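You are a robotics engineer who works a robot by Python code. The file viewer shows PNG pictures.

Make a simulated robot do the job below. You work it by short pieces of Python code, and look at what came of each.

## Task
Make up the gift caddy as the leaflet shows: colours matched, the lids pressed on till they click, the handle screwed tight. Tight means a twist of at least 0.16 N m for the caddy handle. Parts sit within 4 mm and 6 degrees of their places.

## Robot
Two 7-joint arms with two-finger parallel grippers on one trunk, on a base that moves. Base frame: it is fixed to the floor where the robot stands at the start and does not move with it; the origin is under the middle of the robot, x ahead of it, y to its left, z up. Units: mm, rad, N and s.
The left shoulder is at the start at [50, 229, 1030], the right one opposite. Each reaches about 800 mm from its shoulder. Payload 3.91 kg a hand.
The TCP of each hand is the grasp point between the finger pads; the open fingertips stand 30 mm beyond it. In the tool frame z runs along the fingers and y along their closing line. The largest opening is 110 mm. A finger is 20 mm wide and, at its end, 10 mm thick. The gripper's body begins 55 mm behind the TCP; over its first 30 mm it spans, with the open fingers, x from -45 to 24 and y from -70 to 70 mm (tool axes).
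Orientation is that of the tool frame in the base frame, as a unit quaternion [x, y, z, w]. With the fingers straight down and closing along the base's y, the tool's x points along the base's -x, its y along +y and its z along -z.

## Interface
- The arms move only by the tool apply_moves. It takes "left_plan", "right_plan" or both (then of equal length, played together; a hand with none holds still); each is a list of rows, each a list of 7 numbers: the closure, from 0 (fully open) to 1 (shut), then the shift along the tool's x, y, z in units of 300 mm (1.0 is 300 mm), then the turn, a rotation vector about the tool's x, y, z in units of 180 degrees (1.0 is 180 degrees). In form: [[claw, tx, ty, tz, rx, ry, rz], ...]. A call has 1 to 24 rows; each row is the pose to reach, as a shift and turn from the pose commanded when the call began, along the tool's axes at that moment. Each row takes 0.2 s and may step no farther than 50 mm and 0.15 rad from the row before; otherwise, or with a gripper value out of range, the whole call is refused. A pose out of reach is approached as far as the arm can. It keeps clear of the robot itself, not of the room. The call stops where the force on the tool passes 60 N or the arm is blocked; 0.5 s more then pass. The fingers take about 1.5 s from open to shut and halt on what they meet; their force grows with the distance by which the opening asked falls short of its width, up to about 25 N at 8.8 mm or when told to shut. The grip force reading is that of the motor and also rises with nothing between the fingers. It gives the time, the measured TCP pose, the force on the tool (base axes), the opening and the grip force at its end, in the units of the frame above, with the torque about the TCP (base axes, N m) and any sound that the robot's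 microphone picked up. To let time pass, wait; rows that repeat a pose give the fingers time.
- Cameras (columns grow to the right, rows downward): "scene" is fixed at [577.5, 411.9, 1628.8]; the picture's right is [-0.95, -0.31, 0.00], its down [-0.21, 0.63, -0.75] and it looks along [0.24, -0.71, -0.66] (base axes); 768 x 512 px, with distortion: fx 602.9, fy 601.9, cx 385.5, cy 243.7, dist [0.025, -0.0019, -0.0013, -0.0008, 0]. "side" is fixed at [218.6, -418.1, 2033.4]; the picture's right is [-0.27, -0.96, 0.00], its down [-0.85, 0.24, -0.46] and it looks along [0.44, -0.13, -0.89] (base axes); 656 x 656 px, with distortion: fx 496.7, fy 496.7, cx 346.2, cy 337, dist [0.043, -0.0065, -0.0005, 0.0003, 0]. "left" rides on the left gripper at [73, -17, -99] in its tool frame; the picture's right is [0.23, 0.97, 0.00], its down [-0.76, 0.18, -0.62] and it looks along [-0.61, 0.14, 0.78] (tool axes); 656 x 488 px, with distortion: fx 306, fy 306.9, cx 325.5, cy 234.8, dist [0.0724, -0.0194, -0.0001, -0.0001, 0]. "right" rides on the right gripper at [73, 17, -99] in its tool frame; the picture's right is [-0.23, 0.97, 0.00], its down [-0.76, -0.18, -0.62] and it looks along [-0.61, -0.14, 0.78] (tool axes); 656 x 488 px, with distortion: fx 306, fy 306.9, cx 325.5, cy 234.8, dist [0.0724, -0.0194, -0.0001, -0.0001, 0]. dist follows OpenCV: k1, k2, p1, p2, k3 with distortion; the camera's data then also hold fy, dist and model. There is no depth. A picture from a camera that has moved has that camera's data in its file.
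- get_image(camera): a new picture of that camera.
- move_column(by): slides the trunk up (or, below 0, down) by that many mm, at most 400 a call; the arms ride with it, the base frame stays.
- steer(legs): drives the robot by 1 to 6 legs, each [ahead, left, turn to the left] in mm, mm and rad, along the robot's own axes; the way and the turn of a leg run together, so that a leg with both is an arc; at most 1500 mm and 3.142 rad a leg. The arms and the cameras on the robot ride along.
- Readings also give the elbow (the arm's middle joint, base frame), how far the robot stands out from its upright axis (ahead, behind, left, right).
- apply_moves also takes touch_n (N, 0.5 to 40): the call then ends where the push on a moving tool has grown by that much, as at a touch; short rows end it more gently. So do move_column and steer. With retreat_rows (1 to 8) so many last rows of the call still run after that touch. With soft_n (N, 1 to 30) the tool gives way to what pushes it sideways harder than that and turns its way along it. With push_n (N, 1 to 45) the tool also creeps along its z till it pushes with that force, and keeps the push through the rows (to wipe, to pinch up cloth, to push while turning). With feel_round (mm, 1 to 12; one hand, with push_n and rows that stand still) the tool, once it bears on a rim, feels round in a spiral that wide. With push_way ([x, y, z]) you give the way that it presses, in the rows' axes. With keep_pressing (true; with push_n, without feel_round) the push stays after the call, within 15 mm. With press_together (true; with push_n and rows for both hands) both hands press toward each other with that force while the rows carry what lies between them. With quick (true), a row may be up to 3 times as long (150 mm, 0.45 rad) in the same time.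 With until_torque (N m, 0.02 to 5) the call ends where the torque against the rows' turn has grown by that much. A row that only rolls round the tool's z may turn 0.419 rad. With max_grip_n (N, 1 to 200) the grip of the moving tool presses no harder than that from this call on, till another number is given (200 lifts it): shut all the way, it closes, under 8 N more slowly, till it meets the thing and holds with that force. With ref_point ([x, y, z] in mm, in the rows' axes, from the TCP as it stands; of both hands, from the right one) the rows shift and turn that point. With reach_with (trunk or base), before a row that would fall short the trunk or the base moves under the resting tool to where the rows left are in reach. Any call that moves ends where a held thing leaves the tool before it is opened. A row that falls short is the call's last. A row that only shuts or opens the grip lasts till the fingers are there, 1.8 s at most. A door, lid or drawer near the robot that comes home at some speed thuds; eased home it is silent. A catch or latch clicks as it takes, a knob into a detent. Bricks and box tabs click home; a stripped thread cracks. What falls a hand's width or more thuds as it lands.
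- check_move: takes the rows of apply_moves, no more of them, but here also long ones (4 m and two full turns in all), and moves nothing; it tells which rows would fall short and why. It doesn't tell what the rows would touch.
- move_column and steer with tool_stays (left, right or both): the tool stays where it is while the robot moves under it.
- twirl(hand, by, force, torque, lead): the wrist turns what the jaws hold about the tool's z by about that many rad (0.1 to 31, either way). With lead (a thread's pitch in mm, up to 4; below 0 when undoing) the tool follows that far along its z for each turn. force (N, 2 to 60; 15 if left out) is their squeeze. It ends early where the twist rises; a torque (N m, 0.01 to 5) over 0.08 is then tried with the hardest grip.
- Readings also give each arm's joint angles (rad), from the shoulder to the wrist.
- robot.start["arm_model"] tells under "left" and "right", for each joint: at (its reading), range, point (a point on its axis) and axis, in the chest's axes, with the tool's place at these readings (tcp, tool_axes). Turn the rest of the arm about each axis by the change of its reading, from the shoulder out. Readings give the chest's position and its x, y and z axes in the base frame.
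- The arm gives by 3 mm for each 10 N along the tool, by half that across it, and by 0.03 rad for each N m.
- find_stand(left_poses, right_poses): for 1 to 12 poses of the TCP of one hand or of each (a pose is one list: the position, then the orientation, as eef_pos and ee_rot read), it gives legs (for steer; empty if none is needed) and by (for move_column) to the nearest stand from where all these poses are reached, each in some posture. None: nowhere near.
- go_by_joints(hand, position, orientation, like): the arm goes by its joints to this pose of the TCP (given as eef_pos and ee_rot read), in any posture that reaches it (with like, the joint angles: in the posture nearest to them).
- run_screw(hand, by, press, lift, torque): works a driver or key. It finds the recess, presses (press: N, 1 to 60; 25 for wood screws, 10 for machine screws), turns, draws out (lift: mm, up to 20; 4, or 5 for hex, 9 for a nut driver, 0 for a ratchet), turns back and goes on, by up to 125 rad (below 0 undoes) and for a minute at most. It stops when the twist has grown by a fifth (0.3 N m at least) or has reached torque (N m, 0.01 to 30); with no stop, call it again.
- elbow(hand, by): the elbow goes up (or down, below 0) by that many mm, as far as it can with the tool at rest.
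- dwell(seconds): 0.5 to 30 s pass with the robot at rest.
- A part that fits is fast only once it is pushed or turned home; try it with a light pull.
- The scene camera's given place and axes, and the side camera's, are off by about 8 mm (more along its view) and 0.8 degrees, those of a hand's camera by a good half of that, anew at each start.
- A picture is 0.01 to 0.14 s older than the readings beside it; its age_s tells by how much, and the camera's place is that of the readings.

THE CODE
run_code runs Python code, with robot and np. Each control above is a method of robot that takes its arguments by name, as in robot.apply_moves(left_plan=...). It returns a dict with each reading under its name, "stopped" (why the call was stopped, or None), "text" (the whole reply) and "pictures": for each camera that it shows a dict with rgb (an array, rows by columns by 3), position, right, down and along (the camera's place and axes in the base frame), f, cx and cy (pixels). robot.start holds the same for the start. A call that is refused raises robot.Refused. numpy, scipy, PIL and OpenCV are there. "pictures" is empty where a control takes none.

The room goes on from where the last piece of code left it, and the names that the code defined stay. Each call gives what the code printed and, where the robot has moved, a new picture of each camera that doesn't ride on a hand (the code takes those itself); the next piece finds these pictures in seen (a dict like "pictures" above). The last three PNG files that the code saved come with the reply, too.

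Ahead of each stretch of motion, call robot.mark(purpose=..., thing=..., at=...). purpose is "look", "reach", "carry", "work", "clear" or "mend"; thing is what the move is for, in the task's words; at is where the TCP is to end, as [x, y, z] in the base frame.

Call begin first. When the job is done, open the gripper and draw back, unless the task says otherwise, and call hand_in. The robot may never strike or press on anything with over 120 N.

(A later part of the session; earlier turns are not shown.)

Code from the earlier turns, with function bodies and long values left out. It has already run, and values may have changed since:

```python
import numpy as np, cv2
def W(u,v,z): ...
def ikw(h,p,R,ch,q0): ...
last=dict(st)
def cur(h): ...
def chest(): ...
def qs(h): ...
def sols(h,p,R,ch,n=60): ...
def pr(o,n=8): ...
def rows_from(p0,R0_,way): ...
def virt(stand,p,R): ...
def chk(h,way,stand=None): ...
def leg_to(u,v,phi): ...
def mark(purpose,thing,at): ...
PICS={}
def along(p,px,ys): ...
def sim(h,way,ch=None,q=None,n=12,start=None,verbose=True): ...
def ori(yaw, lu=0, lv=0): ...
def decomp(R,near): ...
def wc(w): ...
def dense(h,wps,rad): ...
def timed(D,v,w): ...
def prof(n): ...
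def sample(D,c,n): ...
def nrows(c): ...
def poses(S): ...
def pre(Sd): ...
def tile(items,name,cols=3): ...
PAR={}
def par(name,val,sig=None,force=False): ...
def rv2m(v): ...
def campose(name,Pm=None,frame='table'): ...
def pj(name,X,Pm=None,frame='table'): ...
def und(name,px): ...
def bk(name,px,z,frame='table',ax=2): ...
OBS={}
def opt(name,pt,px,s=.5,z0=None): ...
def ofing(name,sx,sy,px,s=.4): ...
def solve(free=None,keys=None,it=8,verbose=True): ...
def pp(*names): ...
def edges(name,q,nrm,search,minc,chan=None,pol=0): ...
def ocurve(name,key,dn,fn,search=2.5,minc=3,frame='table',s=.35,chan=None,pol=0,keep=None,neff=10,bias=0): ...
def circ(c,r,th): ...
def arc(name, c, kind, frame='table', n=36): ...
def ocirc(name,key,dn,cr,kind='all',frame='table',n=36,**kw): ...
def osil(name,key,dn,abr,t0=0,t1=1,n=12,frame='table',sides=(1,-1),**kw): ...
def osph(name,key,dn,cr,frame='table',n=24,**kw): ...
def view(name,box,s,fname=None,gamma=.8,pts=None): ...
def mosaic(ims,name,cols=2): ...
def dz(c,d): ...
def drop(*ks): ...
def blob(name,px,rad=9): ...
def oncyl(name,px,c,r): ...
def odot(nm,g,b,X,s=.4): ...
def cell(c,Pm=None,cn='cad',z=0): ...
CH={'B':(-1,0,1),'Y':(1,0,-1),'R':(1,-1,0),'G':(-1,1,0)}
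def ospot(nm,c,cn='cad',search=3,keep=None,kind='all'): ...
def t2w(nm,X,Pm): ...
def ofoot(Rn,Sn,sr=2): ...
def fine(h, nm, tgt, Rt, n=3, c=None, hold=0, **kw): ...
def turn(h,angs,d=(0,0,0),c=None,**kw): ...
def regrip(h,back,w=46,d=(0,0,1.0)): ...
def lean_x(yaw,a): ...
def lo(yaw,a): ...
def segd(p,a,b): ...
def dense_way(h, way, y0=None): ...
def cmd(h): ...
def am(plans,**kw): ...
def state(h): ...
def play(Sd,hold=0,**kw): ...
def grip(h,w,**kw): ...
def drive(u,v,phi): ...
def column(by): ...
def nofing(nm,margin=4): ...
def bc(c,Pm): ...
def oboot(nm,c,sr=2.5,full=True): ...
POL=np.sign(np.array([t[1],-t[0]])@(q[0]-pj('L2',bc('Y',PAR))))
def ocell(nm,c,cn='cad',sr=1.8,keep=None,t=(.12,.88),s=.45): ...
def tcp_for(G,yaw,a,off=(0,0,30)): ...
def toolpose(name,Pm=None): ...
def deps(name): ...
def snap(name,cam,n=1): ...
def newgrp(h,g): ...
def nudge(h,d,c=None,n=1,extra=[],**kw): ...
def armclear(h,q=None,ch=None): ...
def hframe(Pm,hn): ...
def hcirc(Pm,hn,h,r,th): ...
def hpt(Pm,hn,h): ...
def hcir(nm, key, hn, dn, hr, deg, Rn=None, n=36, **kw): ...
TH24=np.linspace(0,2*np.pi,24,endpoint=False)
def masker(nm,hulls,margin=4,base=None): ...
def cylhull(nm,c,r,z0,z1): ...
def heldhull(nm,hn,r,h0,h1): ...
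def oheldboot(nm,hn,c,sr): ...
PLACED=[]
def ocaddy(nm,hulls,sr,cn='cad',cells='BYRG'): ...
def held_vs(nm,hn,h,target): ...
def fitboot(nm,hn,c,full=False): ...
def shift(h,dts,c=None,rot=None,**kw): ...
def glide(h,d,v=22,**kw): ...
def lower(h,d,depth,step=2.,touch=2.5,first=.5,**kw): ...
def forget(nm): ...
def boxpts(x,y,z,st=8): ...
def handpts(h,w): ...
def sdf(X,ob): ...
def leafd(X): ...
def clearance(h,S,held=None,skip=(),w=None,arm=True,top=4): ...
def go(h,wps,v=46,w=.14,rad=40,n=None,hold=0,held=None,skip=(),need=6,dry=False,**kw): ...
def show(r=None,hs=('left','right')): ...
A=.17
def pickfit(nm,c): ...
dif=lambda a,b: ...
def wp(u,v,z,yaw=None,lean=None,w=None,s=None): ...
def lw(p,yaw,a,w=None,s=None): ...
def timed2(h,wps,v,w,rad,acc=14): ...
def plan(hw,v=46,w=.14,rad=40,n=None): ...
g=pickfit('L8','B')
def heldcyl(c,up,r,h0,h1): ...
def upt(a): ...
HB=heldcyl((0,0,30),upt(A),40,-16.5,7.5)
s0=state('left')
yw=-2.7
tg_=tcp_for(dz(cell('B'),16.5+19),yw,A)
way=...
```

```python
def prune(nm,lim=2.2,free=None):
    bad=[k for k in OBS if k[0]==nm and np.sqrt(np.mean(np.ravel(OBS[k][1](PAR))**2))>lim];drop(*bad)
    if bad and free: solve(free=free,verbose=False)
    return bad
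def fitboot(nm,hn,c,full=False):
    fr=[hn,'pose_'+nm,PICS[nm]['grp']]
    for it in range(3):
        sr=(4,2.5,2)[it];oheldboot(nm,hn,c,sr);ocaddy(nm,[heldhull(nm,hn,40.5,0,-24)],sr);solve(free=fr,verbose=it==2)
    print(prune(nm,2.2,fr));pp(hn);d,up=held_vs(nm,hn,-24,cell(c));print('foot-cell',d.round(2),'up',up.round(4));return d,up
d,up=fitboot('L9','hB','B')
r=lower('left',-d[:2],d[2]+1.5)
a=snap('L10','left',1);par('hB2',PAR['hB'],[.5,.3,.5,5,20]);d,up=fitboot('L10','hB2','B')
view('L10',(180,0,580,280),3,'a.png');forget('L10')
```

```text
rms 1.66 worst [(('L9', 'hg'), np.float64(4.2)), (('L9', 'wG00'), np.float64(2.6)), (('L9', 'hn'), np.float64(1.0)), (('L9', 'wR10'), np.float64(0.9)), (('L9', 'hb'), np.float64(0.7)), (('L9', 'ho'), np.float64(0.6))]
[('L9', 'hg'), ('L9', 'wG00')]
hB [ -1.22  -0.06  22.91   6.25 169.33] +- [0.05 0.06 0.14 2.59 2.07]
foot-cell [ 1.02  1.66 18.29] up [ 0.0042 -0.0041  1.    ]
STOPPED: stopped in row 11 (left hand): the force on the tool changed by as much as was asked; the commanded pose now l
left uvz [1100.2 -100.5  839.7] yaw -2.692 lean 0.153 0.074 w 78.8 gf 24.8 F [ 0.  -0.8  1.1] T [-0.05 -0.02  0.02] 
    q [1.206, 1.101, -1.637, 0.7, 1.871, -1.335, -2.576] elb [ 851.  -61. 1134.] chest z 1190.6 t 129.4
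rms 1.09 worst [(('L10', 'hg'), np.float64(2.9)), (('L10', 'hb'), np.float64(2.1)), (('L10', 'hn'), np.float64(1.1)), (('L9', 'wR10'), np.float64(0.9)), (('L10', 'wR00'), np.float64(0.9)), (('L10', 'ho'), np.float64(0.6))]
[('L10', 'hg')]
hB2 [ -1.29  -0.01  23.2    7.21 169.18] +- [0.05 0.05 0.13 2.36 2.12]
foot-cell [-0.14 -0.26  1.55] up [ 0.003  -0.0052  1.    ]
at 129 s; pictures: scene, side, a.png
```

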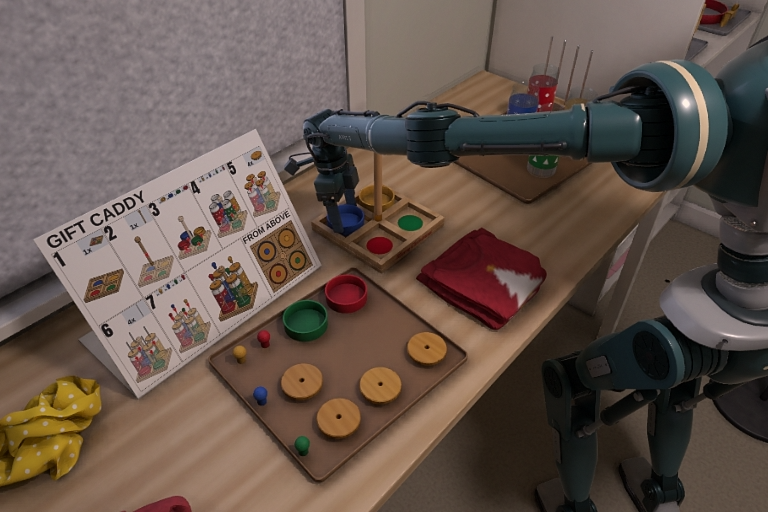

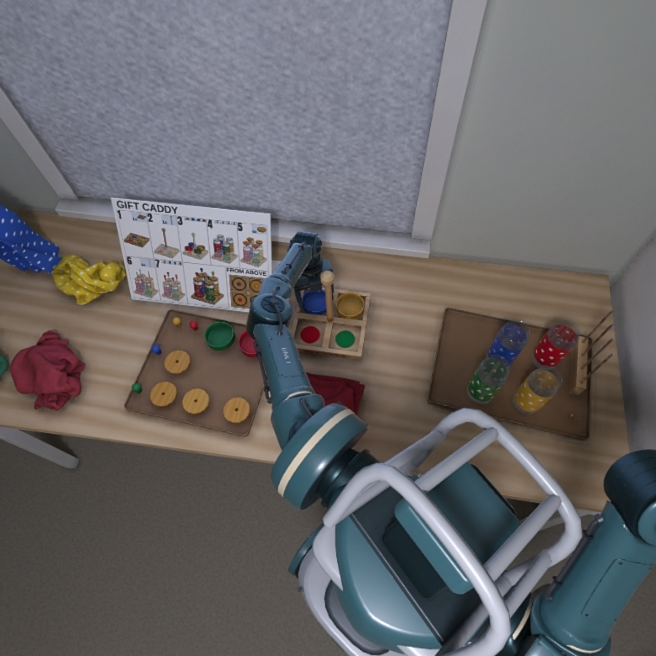

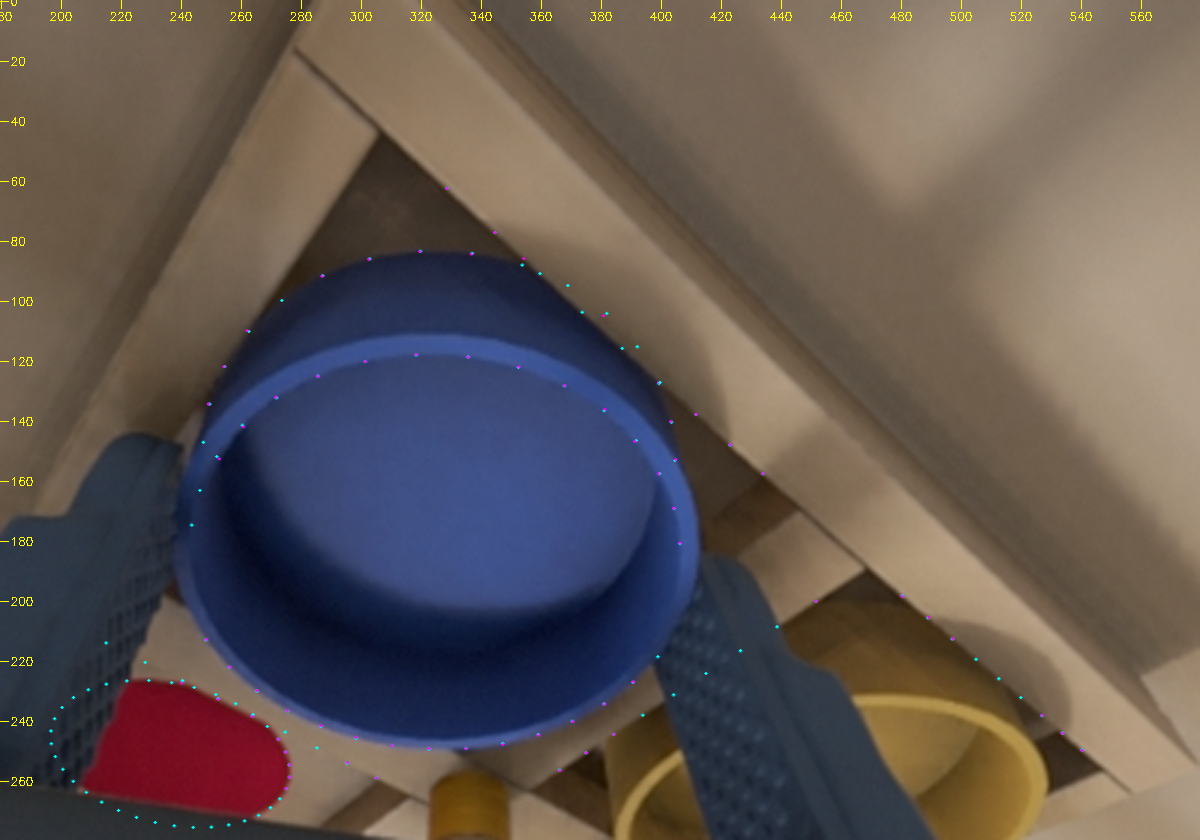

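```python
PLACED.append('B');mark('clear','blue cup',W(1100,-97,960))
r=grip('left',88);s0=state('left')
G=np.r_[PAR['BG'],PAR['bs'][2]-7.5];tg_=tcp_for(G,-.785,A)-PAR['gL7']
way=[lw((s0[0]+3,s0[1]+4,975),yw,A),lw((1070,-60,1005),yw+.1,A),lw((965,60,960),-1.4,A),lw(dz(tg_,55),-.785,A,98),lw(tg_,-.785,A,98,s=12)]
mark('reach','green cup',W(*tg_))
r=go('left',way,rad=[25,25,60,25],need=15)
newgrp('left','gL11');PAR['gL11'][:]=PAR['gL7'];a=snap('L11','left',2);g=pickfit('L11','G');pp('gL11')
view('L11',(100,40,560,300),3,'a.png')
```

```text
left uvz [1099.8  -99.4  839.5] yaw -2.704 lean 0.154 0.072 w 87.7 gf 0.0 F [-0.1 -0.2  0. ] T [ 0.02  0.01 -0.01] 
    q [1.206, 1.105, -1.637, 0.705, 1.869, -1.335, -2.583] elb [ 849.  -62. 1134.] chest z 1190.7 t 130.1
  clear [('knob', (21.6, 'conn', 4)), ('rod', (27.3, 'conn', 0)), ('leaflet', (36.9, 'cam', 3)), ('sill', (67.6, 'cam', 3))]
  rows 25
left uvz [951.5 151.4 831.2] yaw -0.782 lean -0.120 0.122 w 97.7 gf 0.1 F [ 0.3  1.3 -0.3] T [-0.02 -0.05  0.03] 
    q [1.58, 1.836, -2.25, 1.07, 2.124, -0.922, -1.187] elb [ 689.   84. 1176.] chest z 1188.6 t 136.0
rms 0.94 worst [(('S0', 'boG'), np.float64(1.6)), (('L2', 'biG'), np.float64(1.3)), (('S0', 'bfG'), np.float64(1.2)), (('L11', 'bfG'), np.float64(1.1)), (('L11', 'bnG'), np.float64(0.6)), (('L11', 'boG'), np.float64(0.5))]
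G in tool [-0.48 -0.67 30.42]
gL11 [ 1.39  0.78 -1.71] +- [0.57 0.57 0.56]
at 136 s; pictures: scene, side, a.png
```

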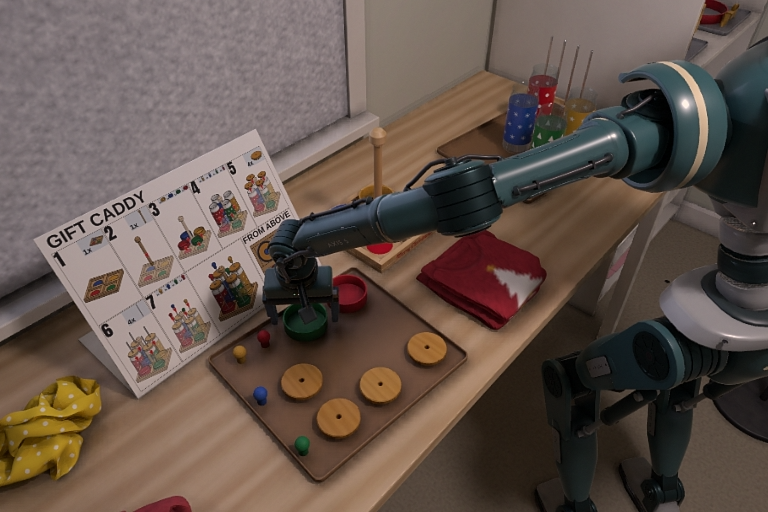

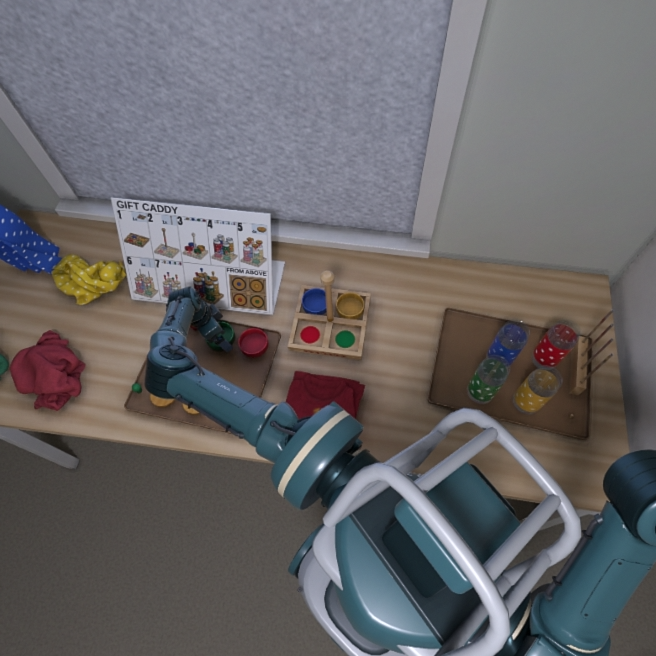

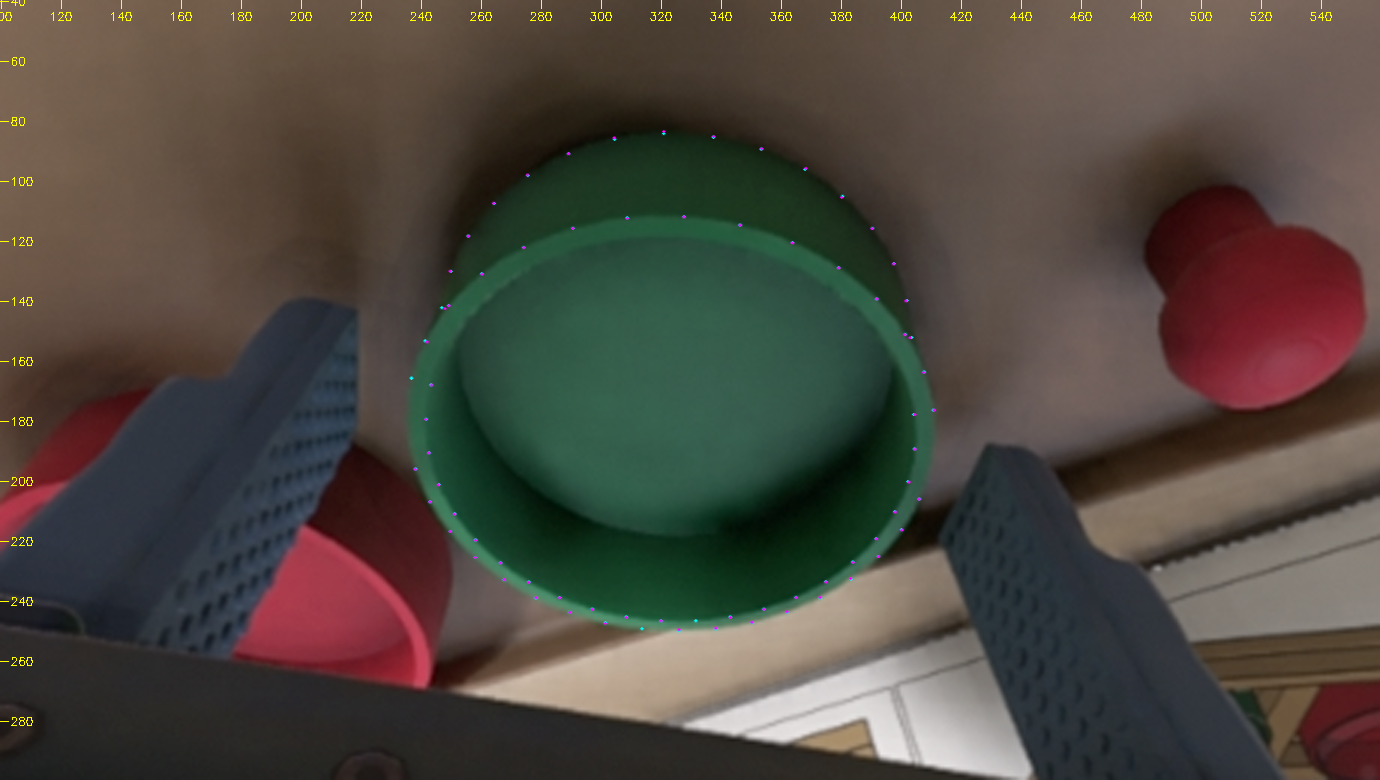

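```python
r=nudge('left',g-[0,0,30],wc(90),extra=[1.0]);s0=state('left')
assert 77<last['left_width']<81
yw=.785;tg_=tcp_for(dz(cell('G'),16.5+19),yw,A)-[.7,0,-.3]
way=[lw(dz(s0[:3],62),-.785,A),lw((930,-110,905),.3,A),lw(dz(tg_,38)+[-8,-4,0],yw,A),lw(tg_,yw,A,s=12)]
mark('carry','green cup',W(*dz(tg_,-19)))
r=go('left',way,rad=[30,70,22],held=HB,need=15)
newgrp('left','gL12');a=snap('L12','left',2);par('hG',np.r_[np.array([0,0,30])+7.5*upt(A),0,A*1000],[3,1,3,10,30]);d,up=fitboot('L12','hG','G');pp('gL12')
view('L12',(100,0,580,280),3,'a.png')
```

```text
left uvz [950.8 151.9 829.4] yaw -0.782 lean -0.120 0.122 w 78.9 gf 24.8 F [ 0.9 -0.6  0.1] T [ 0.    0.02 -0.02] 
    q [1.578, 1.838, -2.251, 1.075, 2.122, -0.916, -1.185] elb [ 689.   84. 1176.] chest z 1188.5 t 137.4
  clear [('rod', (22.7, 'held', 17)), ('knob', (32.7, 'conn', 13)), ('leaflet', (57.2, 'held', 0)), ('sill', (218.9, 'body', 17))]
  rows 18
left uvz [ 992.2 -204.6  855. ] yaw 0.783 lean -0.124 -0.120 w 78.9 gf 24.8 F [-0.  -0.4 -0.4] T [-0.02 -0.01 -0.02] 
    q [1.237, 1.356, -1.674, 1.766, 1.23, -1.21, 1.876] elb [ 809.   -0. 1163.] chest z 1193.9 t 141.4
rms 1.77 worst [(('L12', 'hg'), np.float64(3.1)), (('L12', 'hb'), np.float64(3.1)), (('L12', 'ho'), np.float64(2.8)), (('L12', 'wG11'), np.float64(0.8)), (('L12', 'hn'), np.float64(0.7)), (('L12', 'wY11'), np.float64(0.4))]
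[('L12', 'ho'), ('L12', 'hb'), ('L12', 'hg')]
hG [ -1.57  -0.11  22.4   -5.46 178.84] +- [ 0.15  0.08  0.94  7.64 20.28]
foot-cell [-0.68  1.07 18.56] up [0.0081 0.0021 1.    ]
gL12 [ 0.1   1.05 -0.49] +- [0.56 0.56 0.59]
at 141 s; pictures: scene, side, a.png
```

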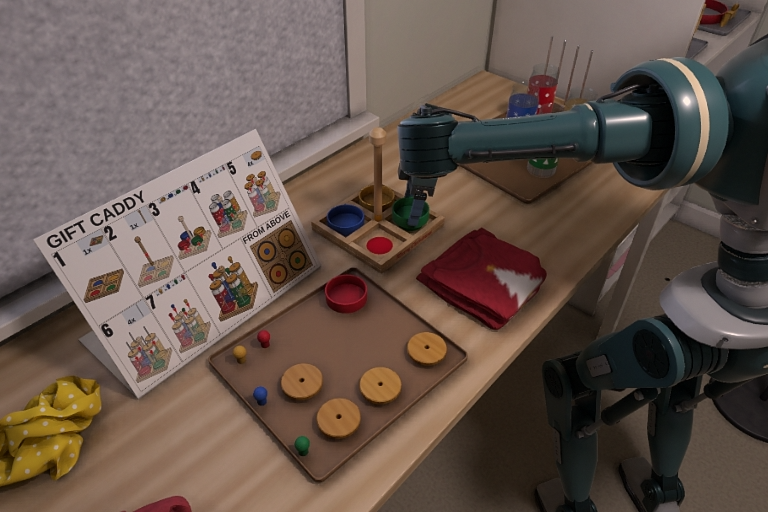

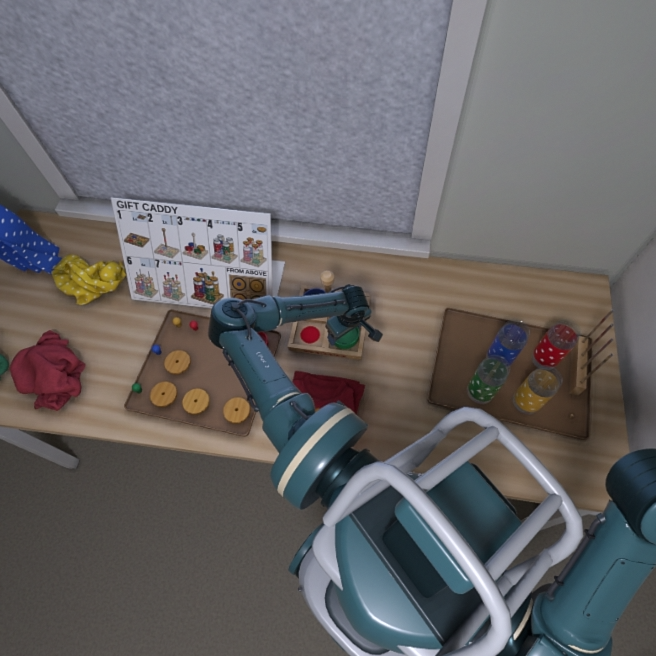

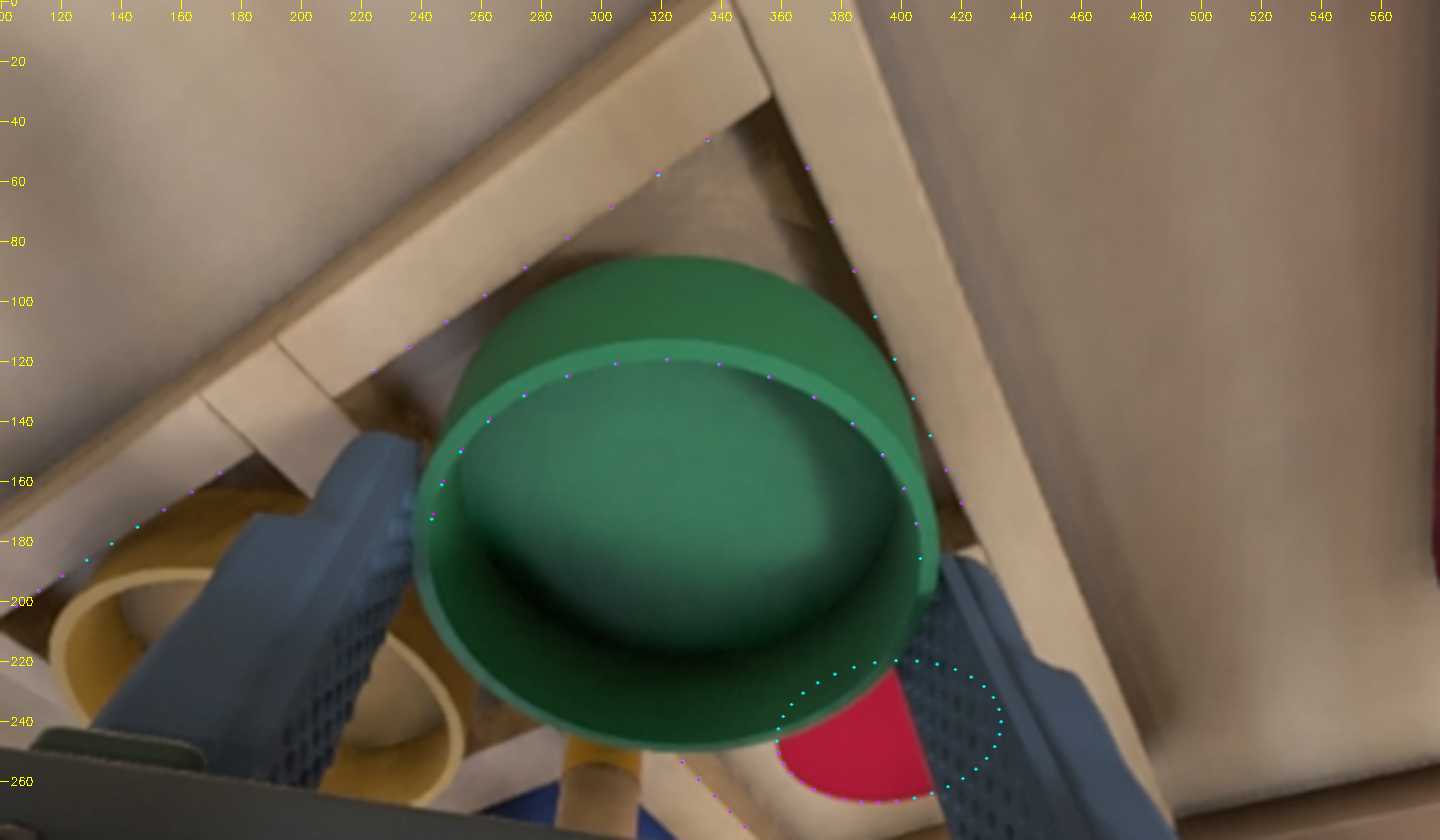

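```python
def oheldboot(nm,hn,c,sr):
    kp=nofing(nm,2)
    hcir(nm,'ho',hn,['bs'],lambda Pm:(0,Pm['bs'][0]),(110,250),search=sr,minc=3,keep=kp,chan=CH[c],pol=-POL)
    hcir(nm,'hn',hn,['bs'],lambda Pm:(0,Pm['bs'][1]),(-75,75),search=min(sr,2.5),minc=2,keep=kp)
    hcir(nm,'hb',hn,['bs','bb2'],lambda Pm:(-Pm['bs'][3],Pm['bb2'][0]),(-70,70),search=sr,minc=2,keep=kp,chan=CH[c])
    hcir(nm,'hi',hn,['bs'],lambda Pm:(0,Pm['bs'][1]),(110,250),search=min(sr,2),minc=2,keep=kp,chan=(1,1,1),pol=-POL*-1*-1*-1)
def oheldboot(nm,hn,c,sr):
    kp=nofing(nm,2)
    hcir(nm,'hn',hn,['bs'],lambda Pm:(0,Pm['bs'][1]),(-75,75),search=min(sr,2.5),minc=2,keep=kp)
    hcir(nm,'hb',hn,['bs','bb2'],lambda Pm:(-Pm['bs'][3],Pm['bb2'][0]),(-70,70),search=sr,minc=2,keep=kp,chan=CH[c])
    hcir(nm,'hi',hn,['bs'],lambda Pm:(0,Pm['bs'][1]),(110,250),search=min(sr,2),minc=2,keep=kp,chan=(1,1,1),pol=-POL)
drop(('L12','hi'),('L12','ho'));par('hG',np.r_[np.array([0,0,30])+7.5*upt(A),0,A*1000],[3,1,3,8,15],True)
d,up=fitboot('L12','hG','G');view('L12',(200,40,460,280),4,'a.png')
```

```text
rms 0.43 worst [(('L12', 'wG11'), np.float64(0.8)), (('L12', 'hb'), np.float64(0.5)), (('L12', 'wY11'), np.float64(0.4)), (('L12', 'wR00'), np.float64(0.4)), (('L12', 'hn'), np.float64(0.3)), (('L12', 'hi'), np.float64(0.3))]
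[]
hG [ -1.6   -0.12  22.09  -4.74 171.27] +- [0.05 0.05 0.14 2.61 2.09]
foot-cell [-0.53  1.16 18.88] up [ 0.0022 -0.0027  1.    ]
at 141 s; pictures: a.png
```

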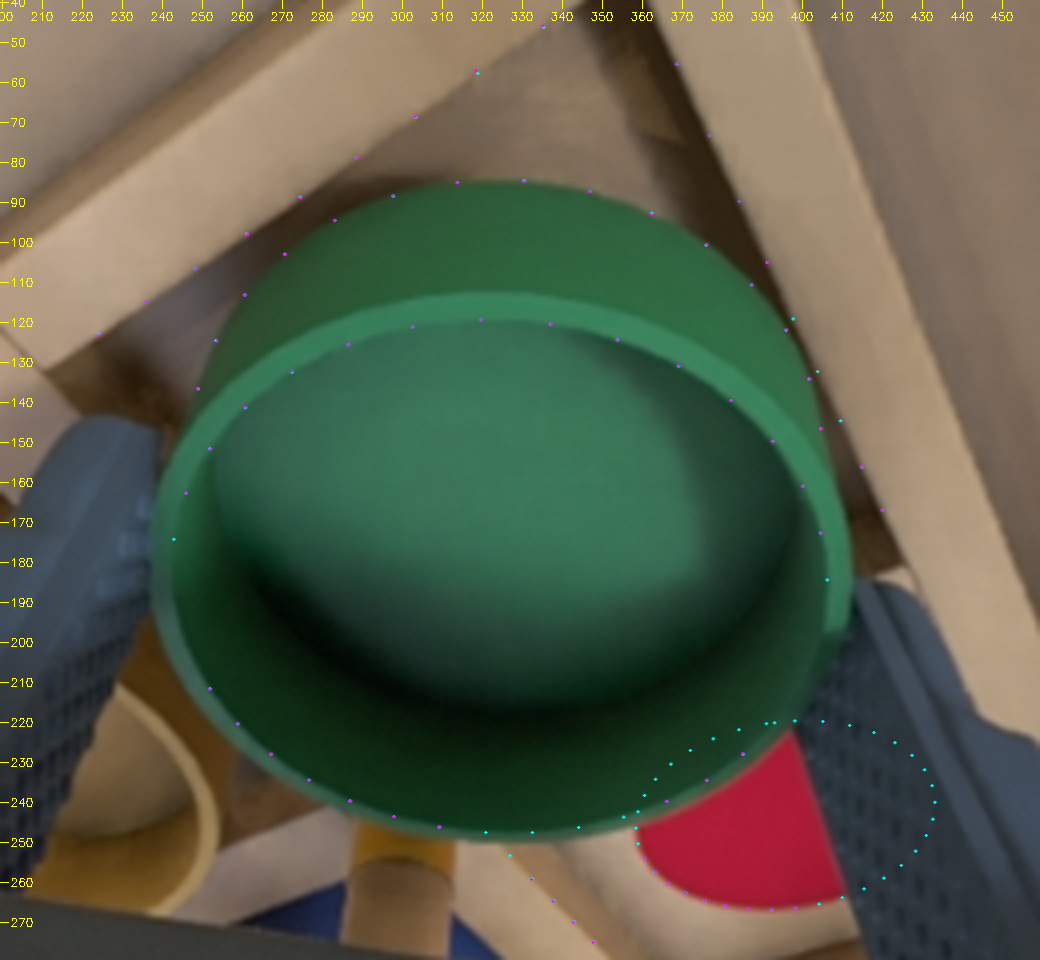

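```python
r=lower('left',-d[:2],d[2]+1.)
a=snap('L13','left',1);par('hG2',PAR['hG'],[.3,.3,.3,4,15]);d,up=fitboot('L13','hG2','G');view('L13',(180,0,580,280),2.5,'b.png');forget('L13')
assert d[2]<3.2 and abs(up[2])>.999
PLACED.append('G');mark('clear','green cup',W(985,-210,900))
r=grip('left',90);s0=state('left')
G=np.r_[PAR['BR'],PAR['bs'][2]-7.5];tg_=tcp_for(G,-.3,A)-PAR['gL7']
way=[lw((s0[0]-3,s0[1]-3,890),.785,A),lw((925,-150,905),.45,A),lw(dz(tg_,50),-.3,A,98),lw(tg_,-.3,A,98,s=12)]
mark('reach','red cup',W(*tg_))
r=go('left',way,rad=[25,50,25],need=15)
newgrp('left','gL14');PAR['gL14'][:]=PAR['gL7'];a=snap('L14','left',2);g=pickfit('L14','R');pp('gL14')
view('L14',(100,40,560,300),3,'a.png')
```

```text
STOPPED: stopped in row 6 (left hand): the force on the tool changed by as much as was asked; the commanded pose now li
left uvz [ 991.9 -205.6  848.1] yaw 0.781 lean -0.124 -0.120 w 78.9 gf 25.3 F [0.5 0.4 0.1] T [-0.01 -0.01 -0.01] 
    q [1.222, 1.342, -1.677, 1.754, 1.222, -1.194, 1.885] elb [ 811.   -3. 1161.] chest z 1193.9 t 143.2
rms 0.56 worst [(('L13', 'hb'), np.float64(1.1)), (('L12', 'wG11'), np.float64(0.8)), (('L13', 'wG11'), np.float64(0.8)), (('L13', 'wY11'), np.float64(0.5)), (('L13', 'wR00'), np.float64(0.5)), (('L13', 'wG01'), np.float64(0.5))]
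[]
hG2 [ -1.66  -0.1   22.15  -6.05 170.86] +- [0.05 0.05 0.12 2.28 2.09]
foot-cell [-0.69 -0.72 11.67] up [ 0.0031 -0.0036  1.    ]
Traceback (most recent call last):
  File "code67", line 4, in <module>
    assert d[2]<3.2 and abs(up[2])>.999
           ^^^^^^^^^^^^^^^^^^^^^^^^^^^^
AssertionError
at 143 s; pictures: scene, side, b.png
```

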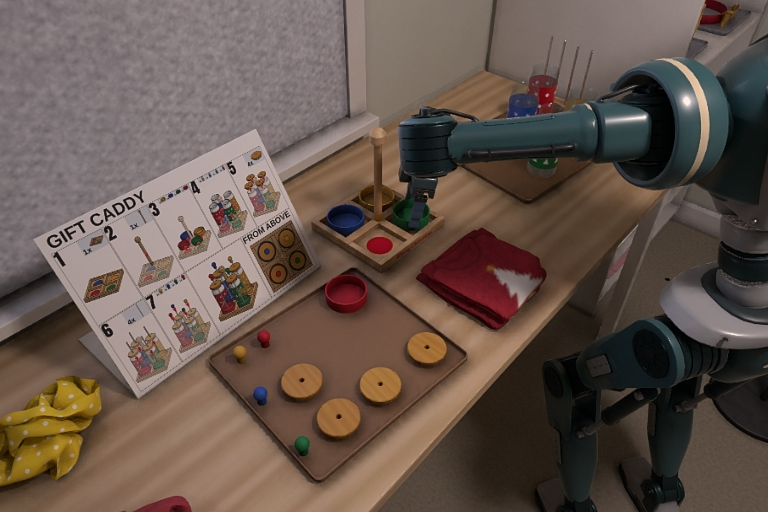

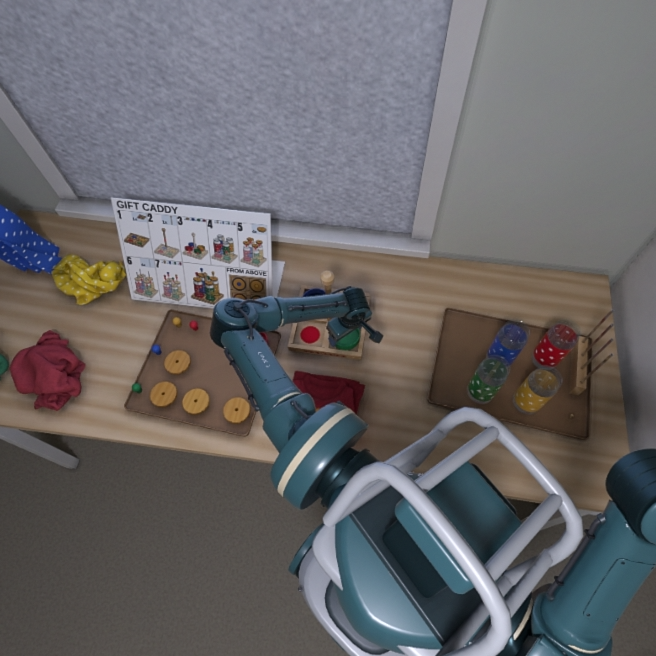

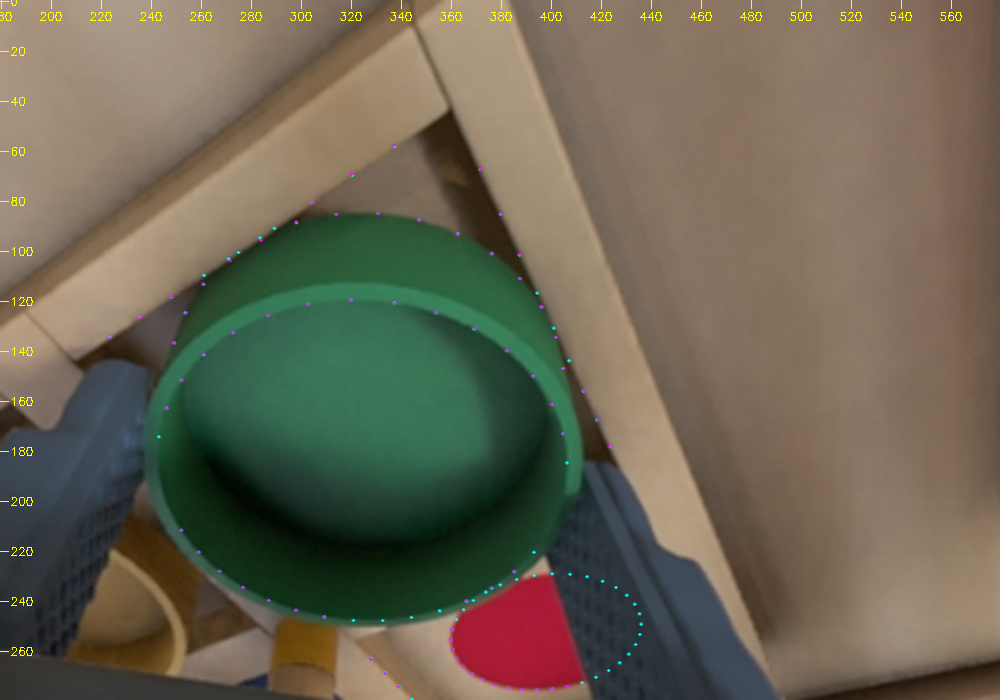

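```python
mark('carry','green cup',W(992,-205,838))
r=lower('left',-d[:2]*.9,d[2]+1.,touch=3.5)
a=snap('L13b','left',1);par('hG3',PAR['hG'],[.3,.3,.3,4,15]);d,up=fitboot('L13b','hG3','G');view('L13b',(180,0,580,280),2.5,'b.png');forget('L13b')
assert d[2]<3.2 and abs(up[2])>.999
PLACED.append('G');mark('clear','green cup',W(985,-210,900))
r=grip('left',90);s0=state('left')
G=np.r_[PAR['BR'],PAR['bs'][2]-7.5];tg_=tcp_for(G,-.3,A)-PAR['gL7']
way=[lw((s0[0]-3,s0[1]-3,890),.785,A),lw((925,-150,905),.45,A),lw(dz(tg_,50),-.3,A,98),lw(tg_,-.3,A,98,s=12)]
mark('reach','red cup',W(*tg_))
r=go('left',way,rad=[25,50,25],need=15)
newgrp('left','gL14');PAR['gL14'][:]=PAR['gL7'];a=snap('L14','left',2);g=pickfit('L14','R');pp('gL14')
view('L14',(100,40,560,300),3,'a.png')
```

```text
STOPPED: stopped in row 8 (left hand): the force on the tool changed by as much as was asked; the commanded pose now li
left uvz [ 992.9 -204.8  838.1] yaw 0.781 lean -0.124 -0.120 w 78.9 gf 24.2 F [0.  1.4 0.5] T [0.05 0.   0.02] 
    q [1.203, 1.328, -1.681, 1.733, 1.213, -1.171, 1.887] elb [ 815.   -6. 1158.] chest z 1193.9 t 145.4
rms 0.62 worst [(('L13b', 'hb'), np.float64(1.7)), (('L12', 'wG11'), np.float64(0.8)), (('L13b', 'wR10'), np.float64(0.7)), (('L13b', 'spR'), np.float64(0.5)), (('L13b', 'wY11'), np.float64(0.5)), (('L12', 'wY11'), np.float64(0.4))]
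[]
hG3 [ -1.71  -0.16  22.24  -6.01 168.64] +- [0.05 0.05 0.14 2.6  2.23]
foot-cell [ 0.48 -0.04  1.6 ] up [ 0.0008 -0.0074  1.    ]
left uvz [ 992.9 -204.8  838.1] yaw 0.781 lean -0.124 -0.120 w 89.8 gf 0.0 F [ 0.2 -0.1  0. ] T [-0.02  0.    0.02] 
    q [1.203, 1.328, -1.681, 1.733, 1.213, -1.171, 1.887] elb [ 815.   -6. 1158.] chest z 1193.9 t 145.9
  clear [('rod', (33.0, 'conn', 0)), ('knob', (35.8, 'conn', 2)), ('leaflet', (81.1, 'tip', 15)), ('sill', (218.1, 'body', 0))]
  rows 16
left uvz [940.8  49.8 829. ] yaw -0.298 lean -0.165 0.047 w 96.9 gf 0.0 F [ 0.3 -0.5  0. ] T [-0.01  0.01 -0.01] 
    q [1.229, 1.881, -1.96, 1.573, 1.726, -0.689, -0.11] elb [ 683.   85. 1210.] chest z 1192.7 t 149.5
rms 0.79 worst [(('S0', 'boR'), np.float64(1.4)), (('L14', 'bfR'), np.float64(1.1)), (('L14', 'boR'), np.float64(1.0)), (('L3', 'bnR'), np.float64(0.7)), (('L2', 'bfR'), np.float64(0.6)), (('L2', 'biR'), np.float64(0.5))]
G in tool [-1.31  0.51 29.78]
gL14 [ 0.77  1.29 -0.96] +- [0.56 0.56 0.56]
at 150 s; pictures: scene, side, b.png, a.png
```

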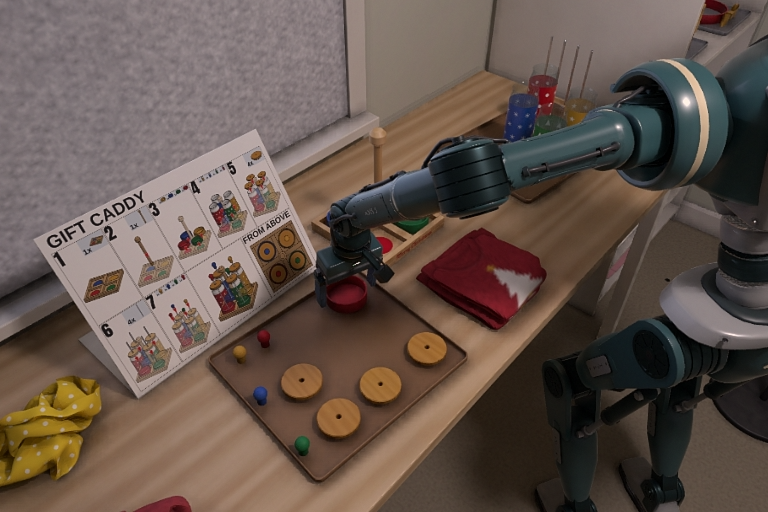

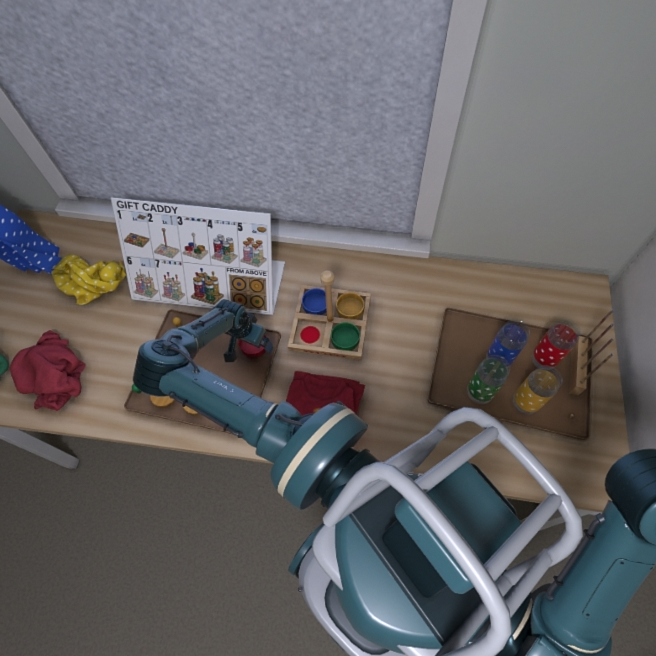

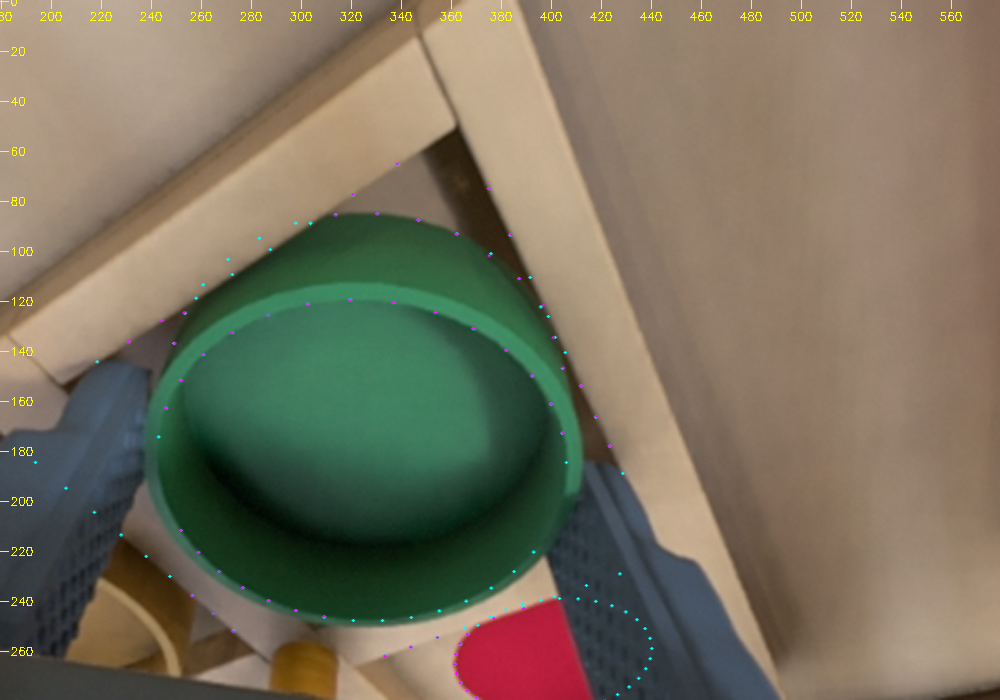

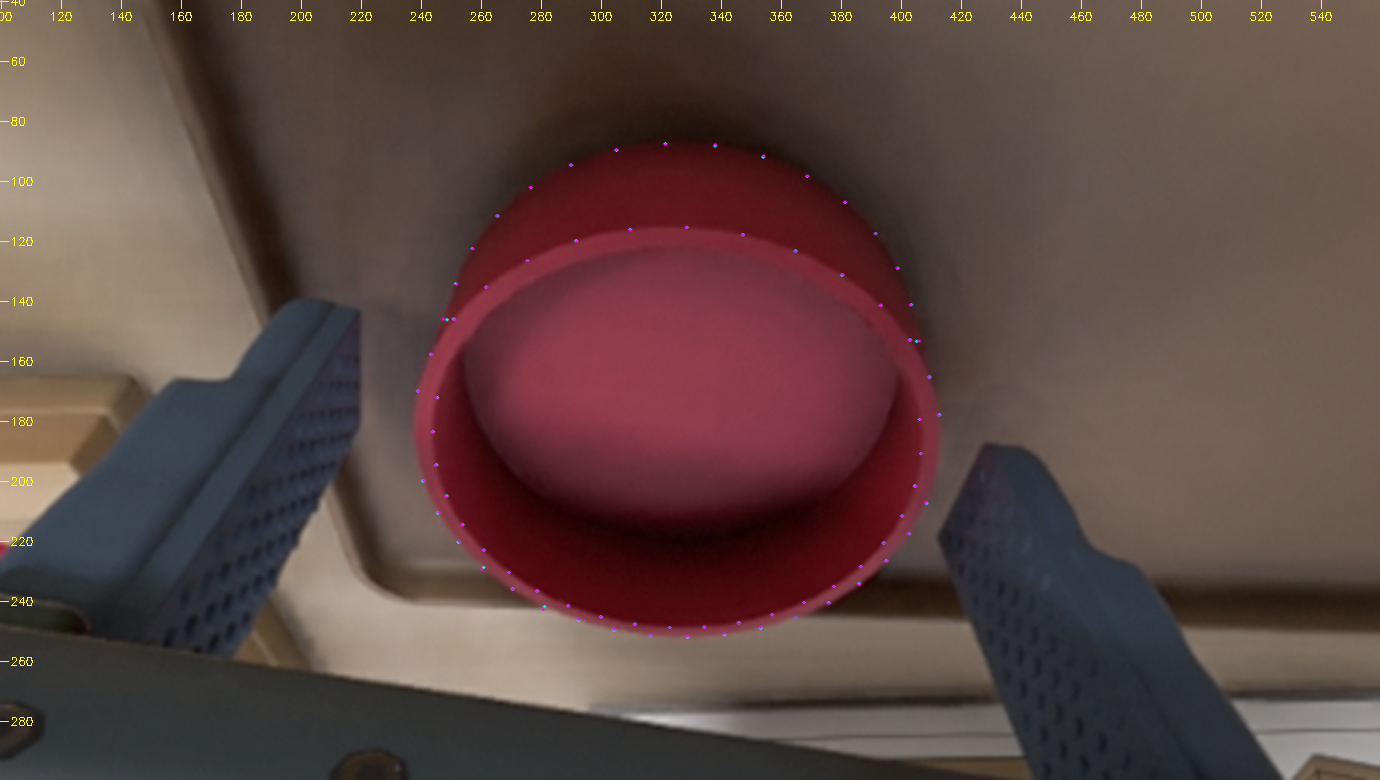

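```python
r=nudge('left',g-[0,0,30],wc(90),extra=[1.0]);s0=state('left')
assert 77<last['left_width']<81
yw=-.785;tg_=tcp_for(dz(cell('R'),16.5+19),yw,A)-[.5,.7,-.3]
way=[lw(dz(s0[:3],52),-.3,A),lw(dz(tg_,32)+[-3,3,0],yw,A),lw(tg_,yw,A,s=12)]
mark('carry','red cup',W(*dz(tg_,-19)))
r=go('left',way,rad=[25,20],held=HB,need=15)
newgrp('left','gL15');a=snap('L15','left',2);par('hR',np.r_[np.array([0,0,30])+7.5*upt(A),0,A*1000],[3,1,3,8,15]);d,up=fitboot('L15','hR','R');pp('gL15')
view('L15',(100,0,580,280),3,'a.png')
```

```text
left uvz [942.   50.9 831.5] yaw -0.298 lean -0.165 0.047 w 78.5 gf 24.4 F [-1.   0.1  0.6] T [ 0.04 -0.02  0.02] 
    q [1.229, 1.88, -1.955, 1.569, 1.726, -0.695, -0.112] elb [ 683.   85. 1210.] chest z 1192.7 t 150.6
  clear [('rod', (21.9, 'held', 9)), ('knob', (35.8, 'conn', 7)), ('leaflet', (64.4, 'held', 0)), ('sill', (218.1, 'body', 9))]
  rows 10
left uvz [992.5 -98.5 855.7] yaw -0.782 lean -0.120 0.120 w 78.5 gf 24.8 F [0.7 0.2 0.6] T [ 0.02 -0.02  0.02] 
    q [1.234, 1.649, -1.759, 1.669, 1.581, -0.878, -0.199] elb [ 744.   57. 1193.] chest z 1197.7 t 153.0
rms 0.41 worst [(('L15', 'hb'), np.float64(0.6)), (('L15', 'wR11'), np.float64(0.6)), (('L15', 'hn'), np.float64(0.4)), (('L15', 'hi'), np.float64(0.3)), (('L15', 'wR01'), np.float64(0.2)), (('L15', 'wG01'), np.float64(0.2))]
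[]
hR [ -1.3   -0.12  23.28   7.13 170.  ] +- [0.05 0.05 0.13 2.62 2.08]
foot-cell [-0.31 -0.75 19.18] up [0.0039 0.0059 1.    ]
gL15 [ 0.14  0.79 -0.02] +- [0.66 0.57 1.45]
at 153 s; pictures: scene, side, a.png
```

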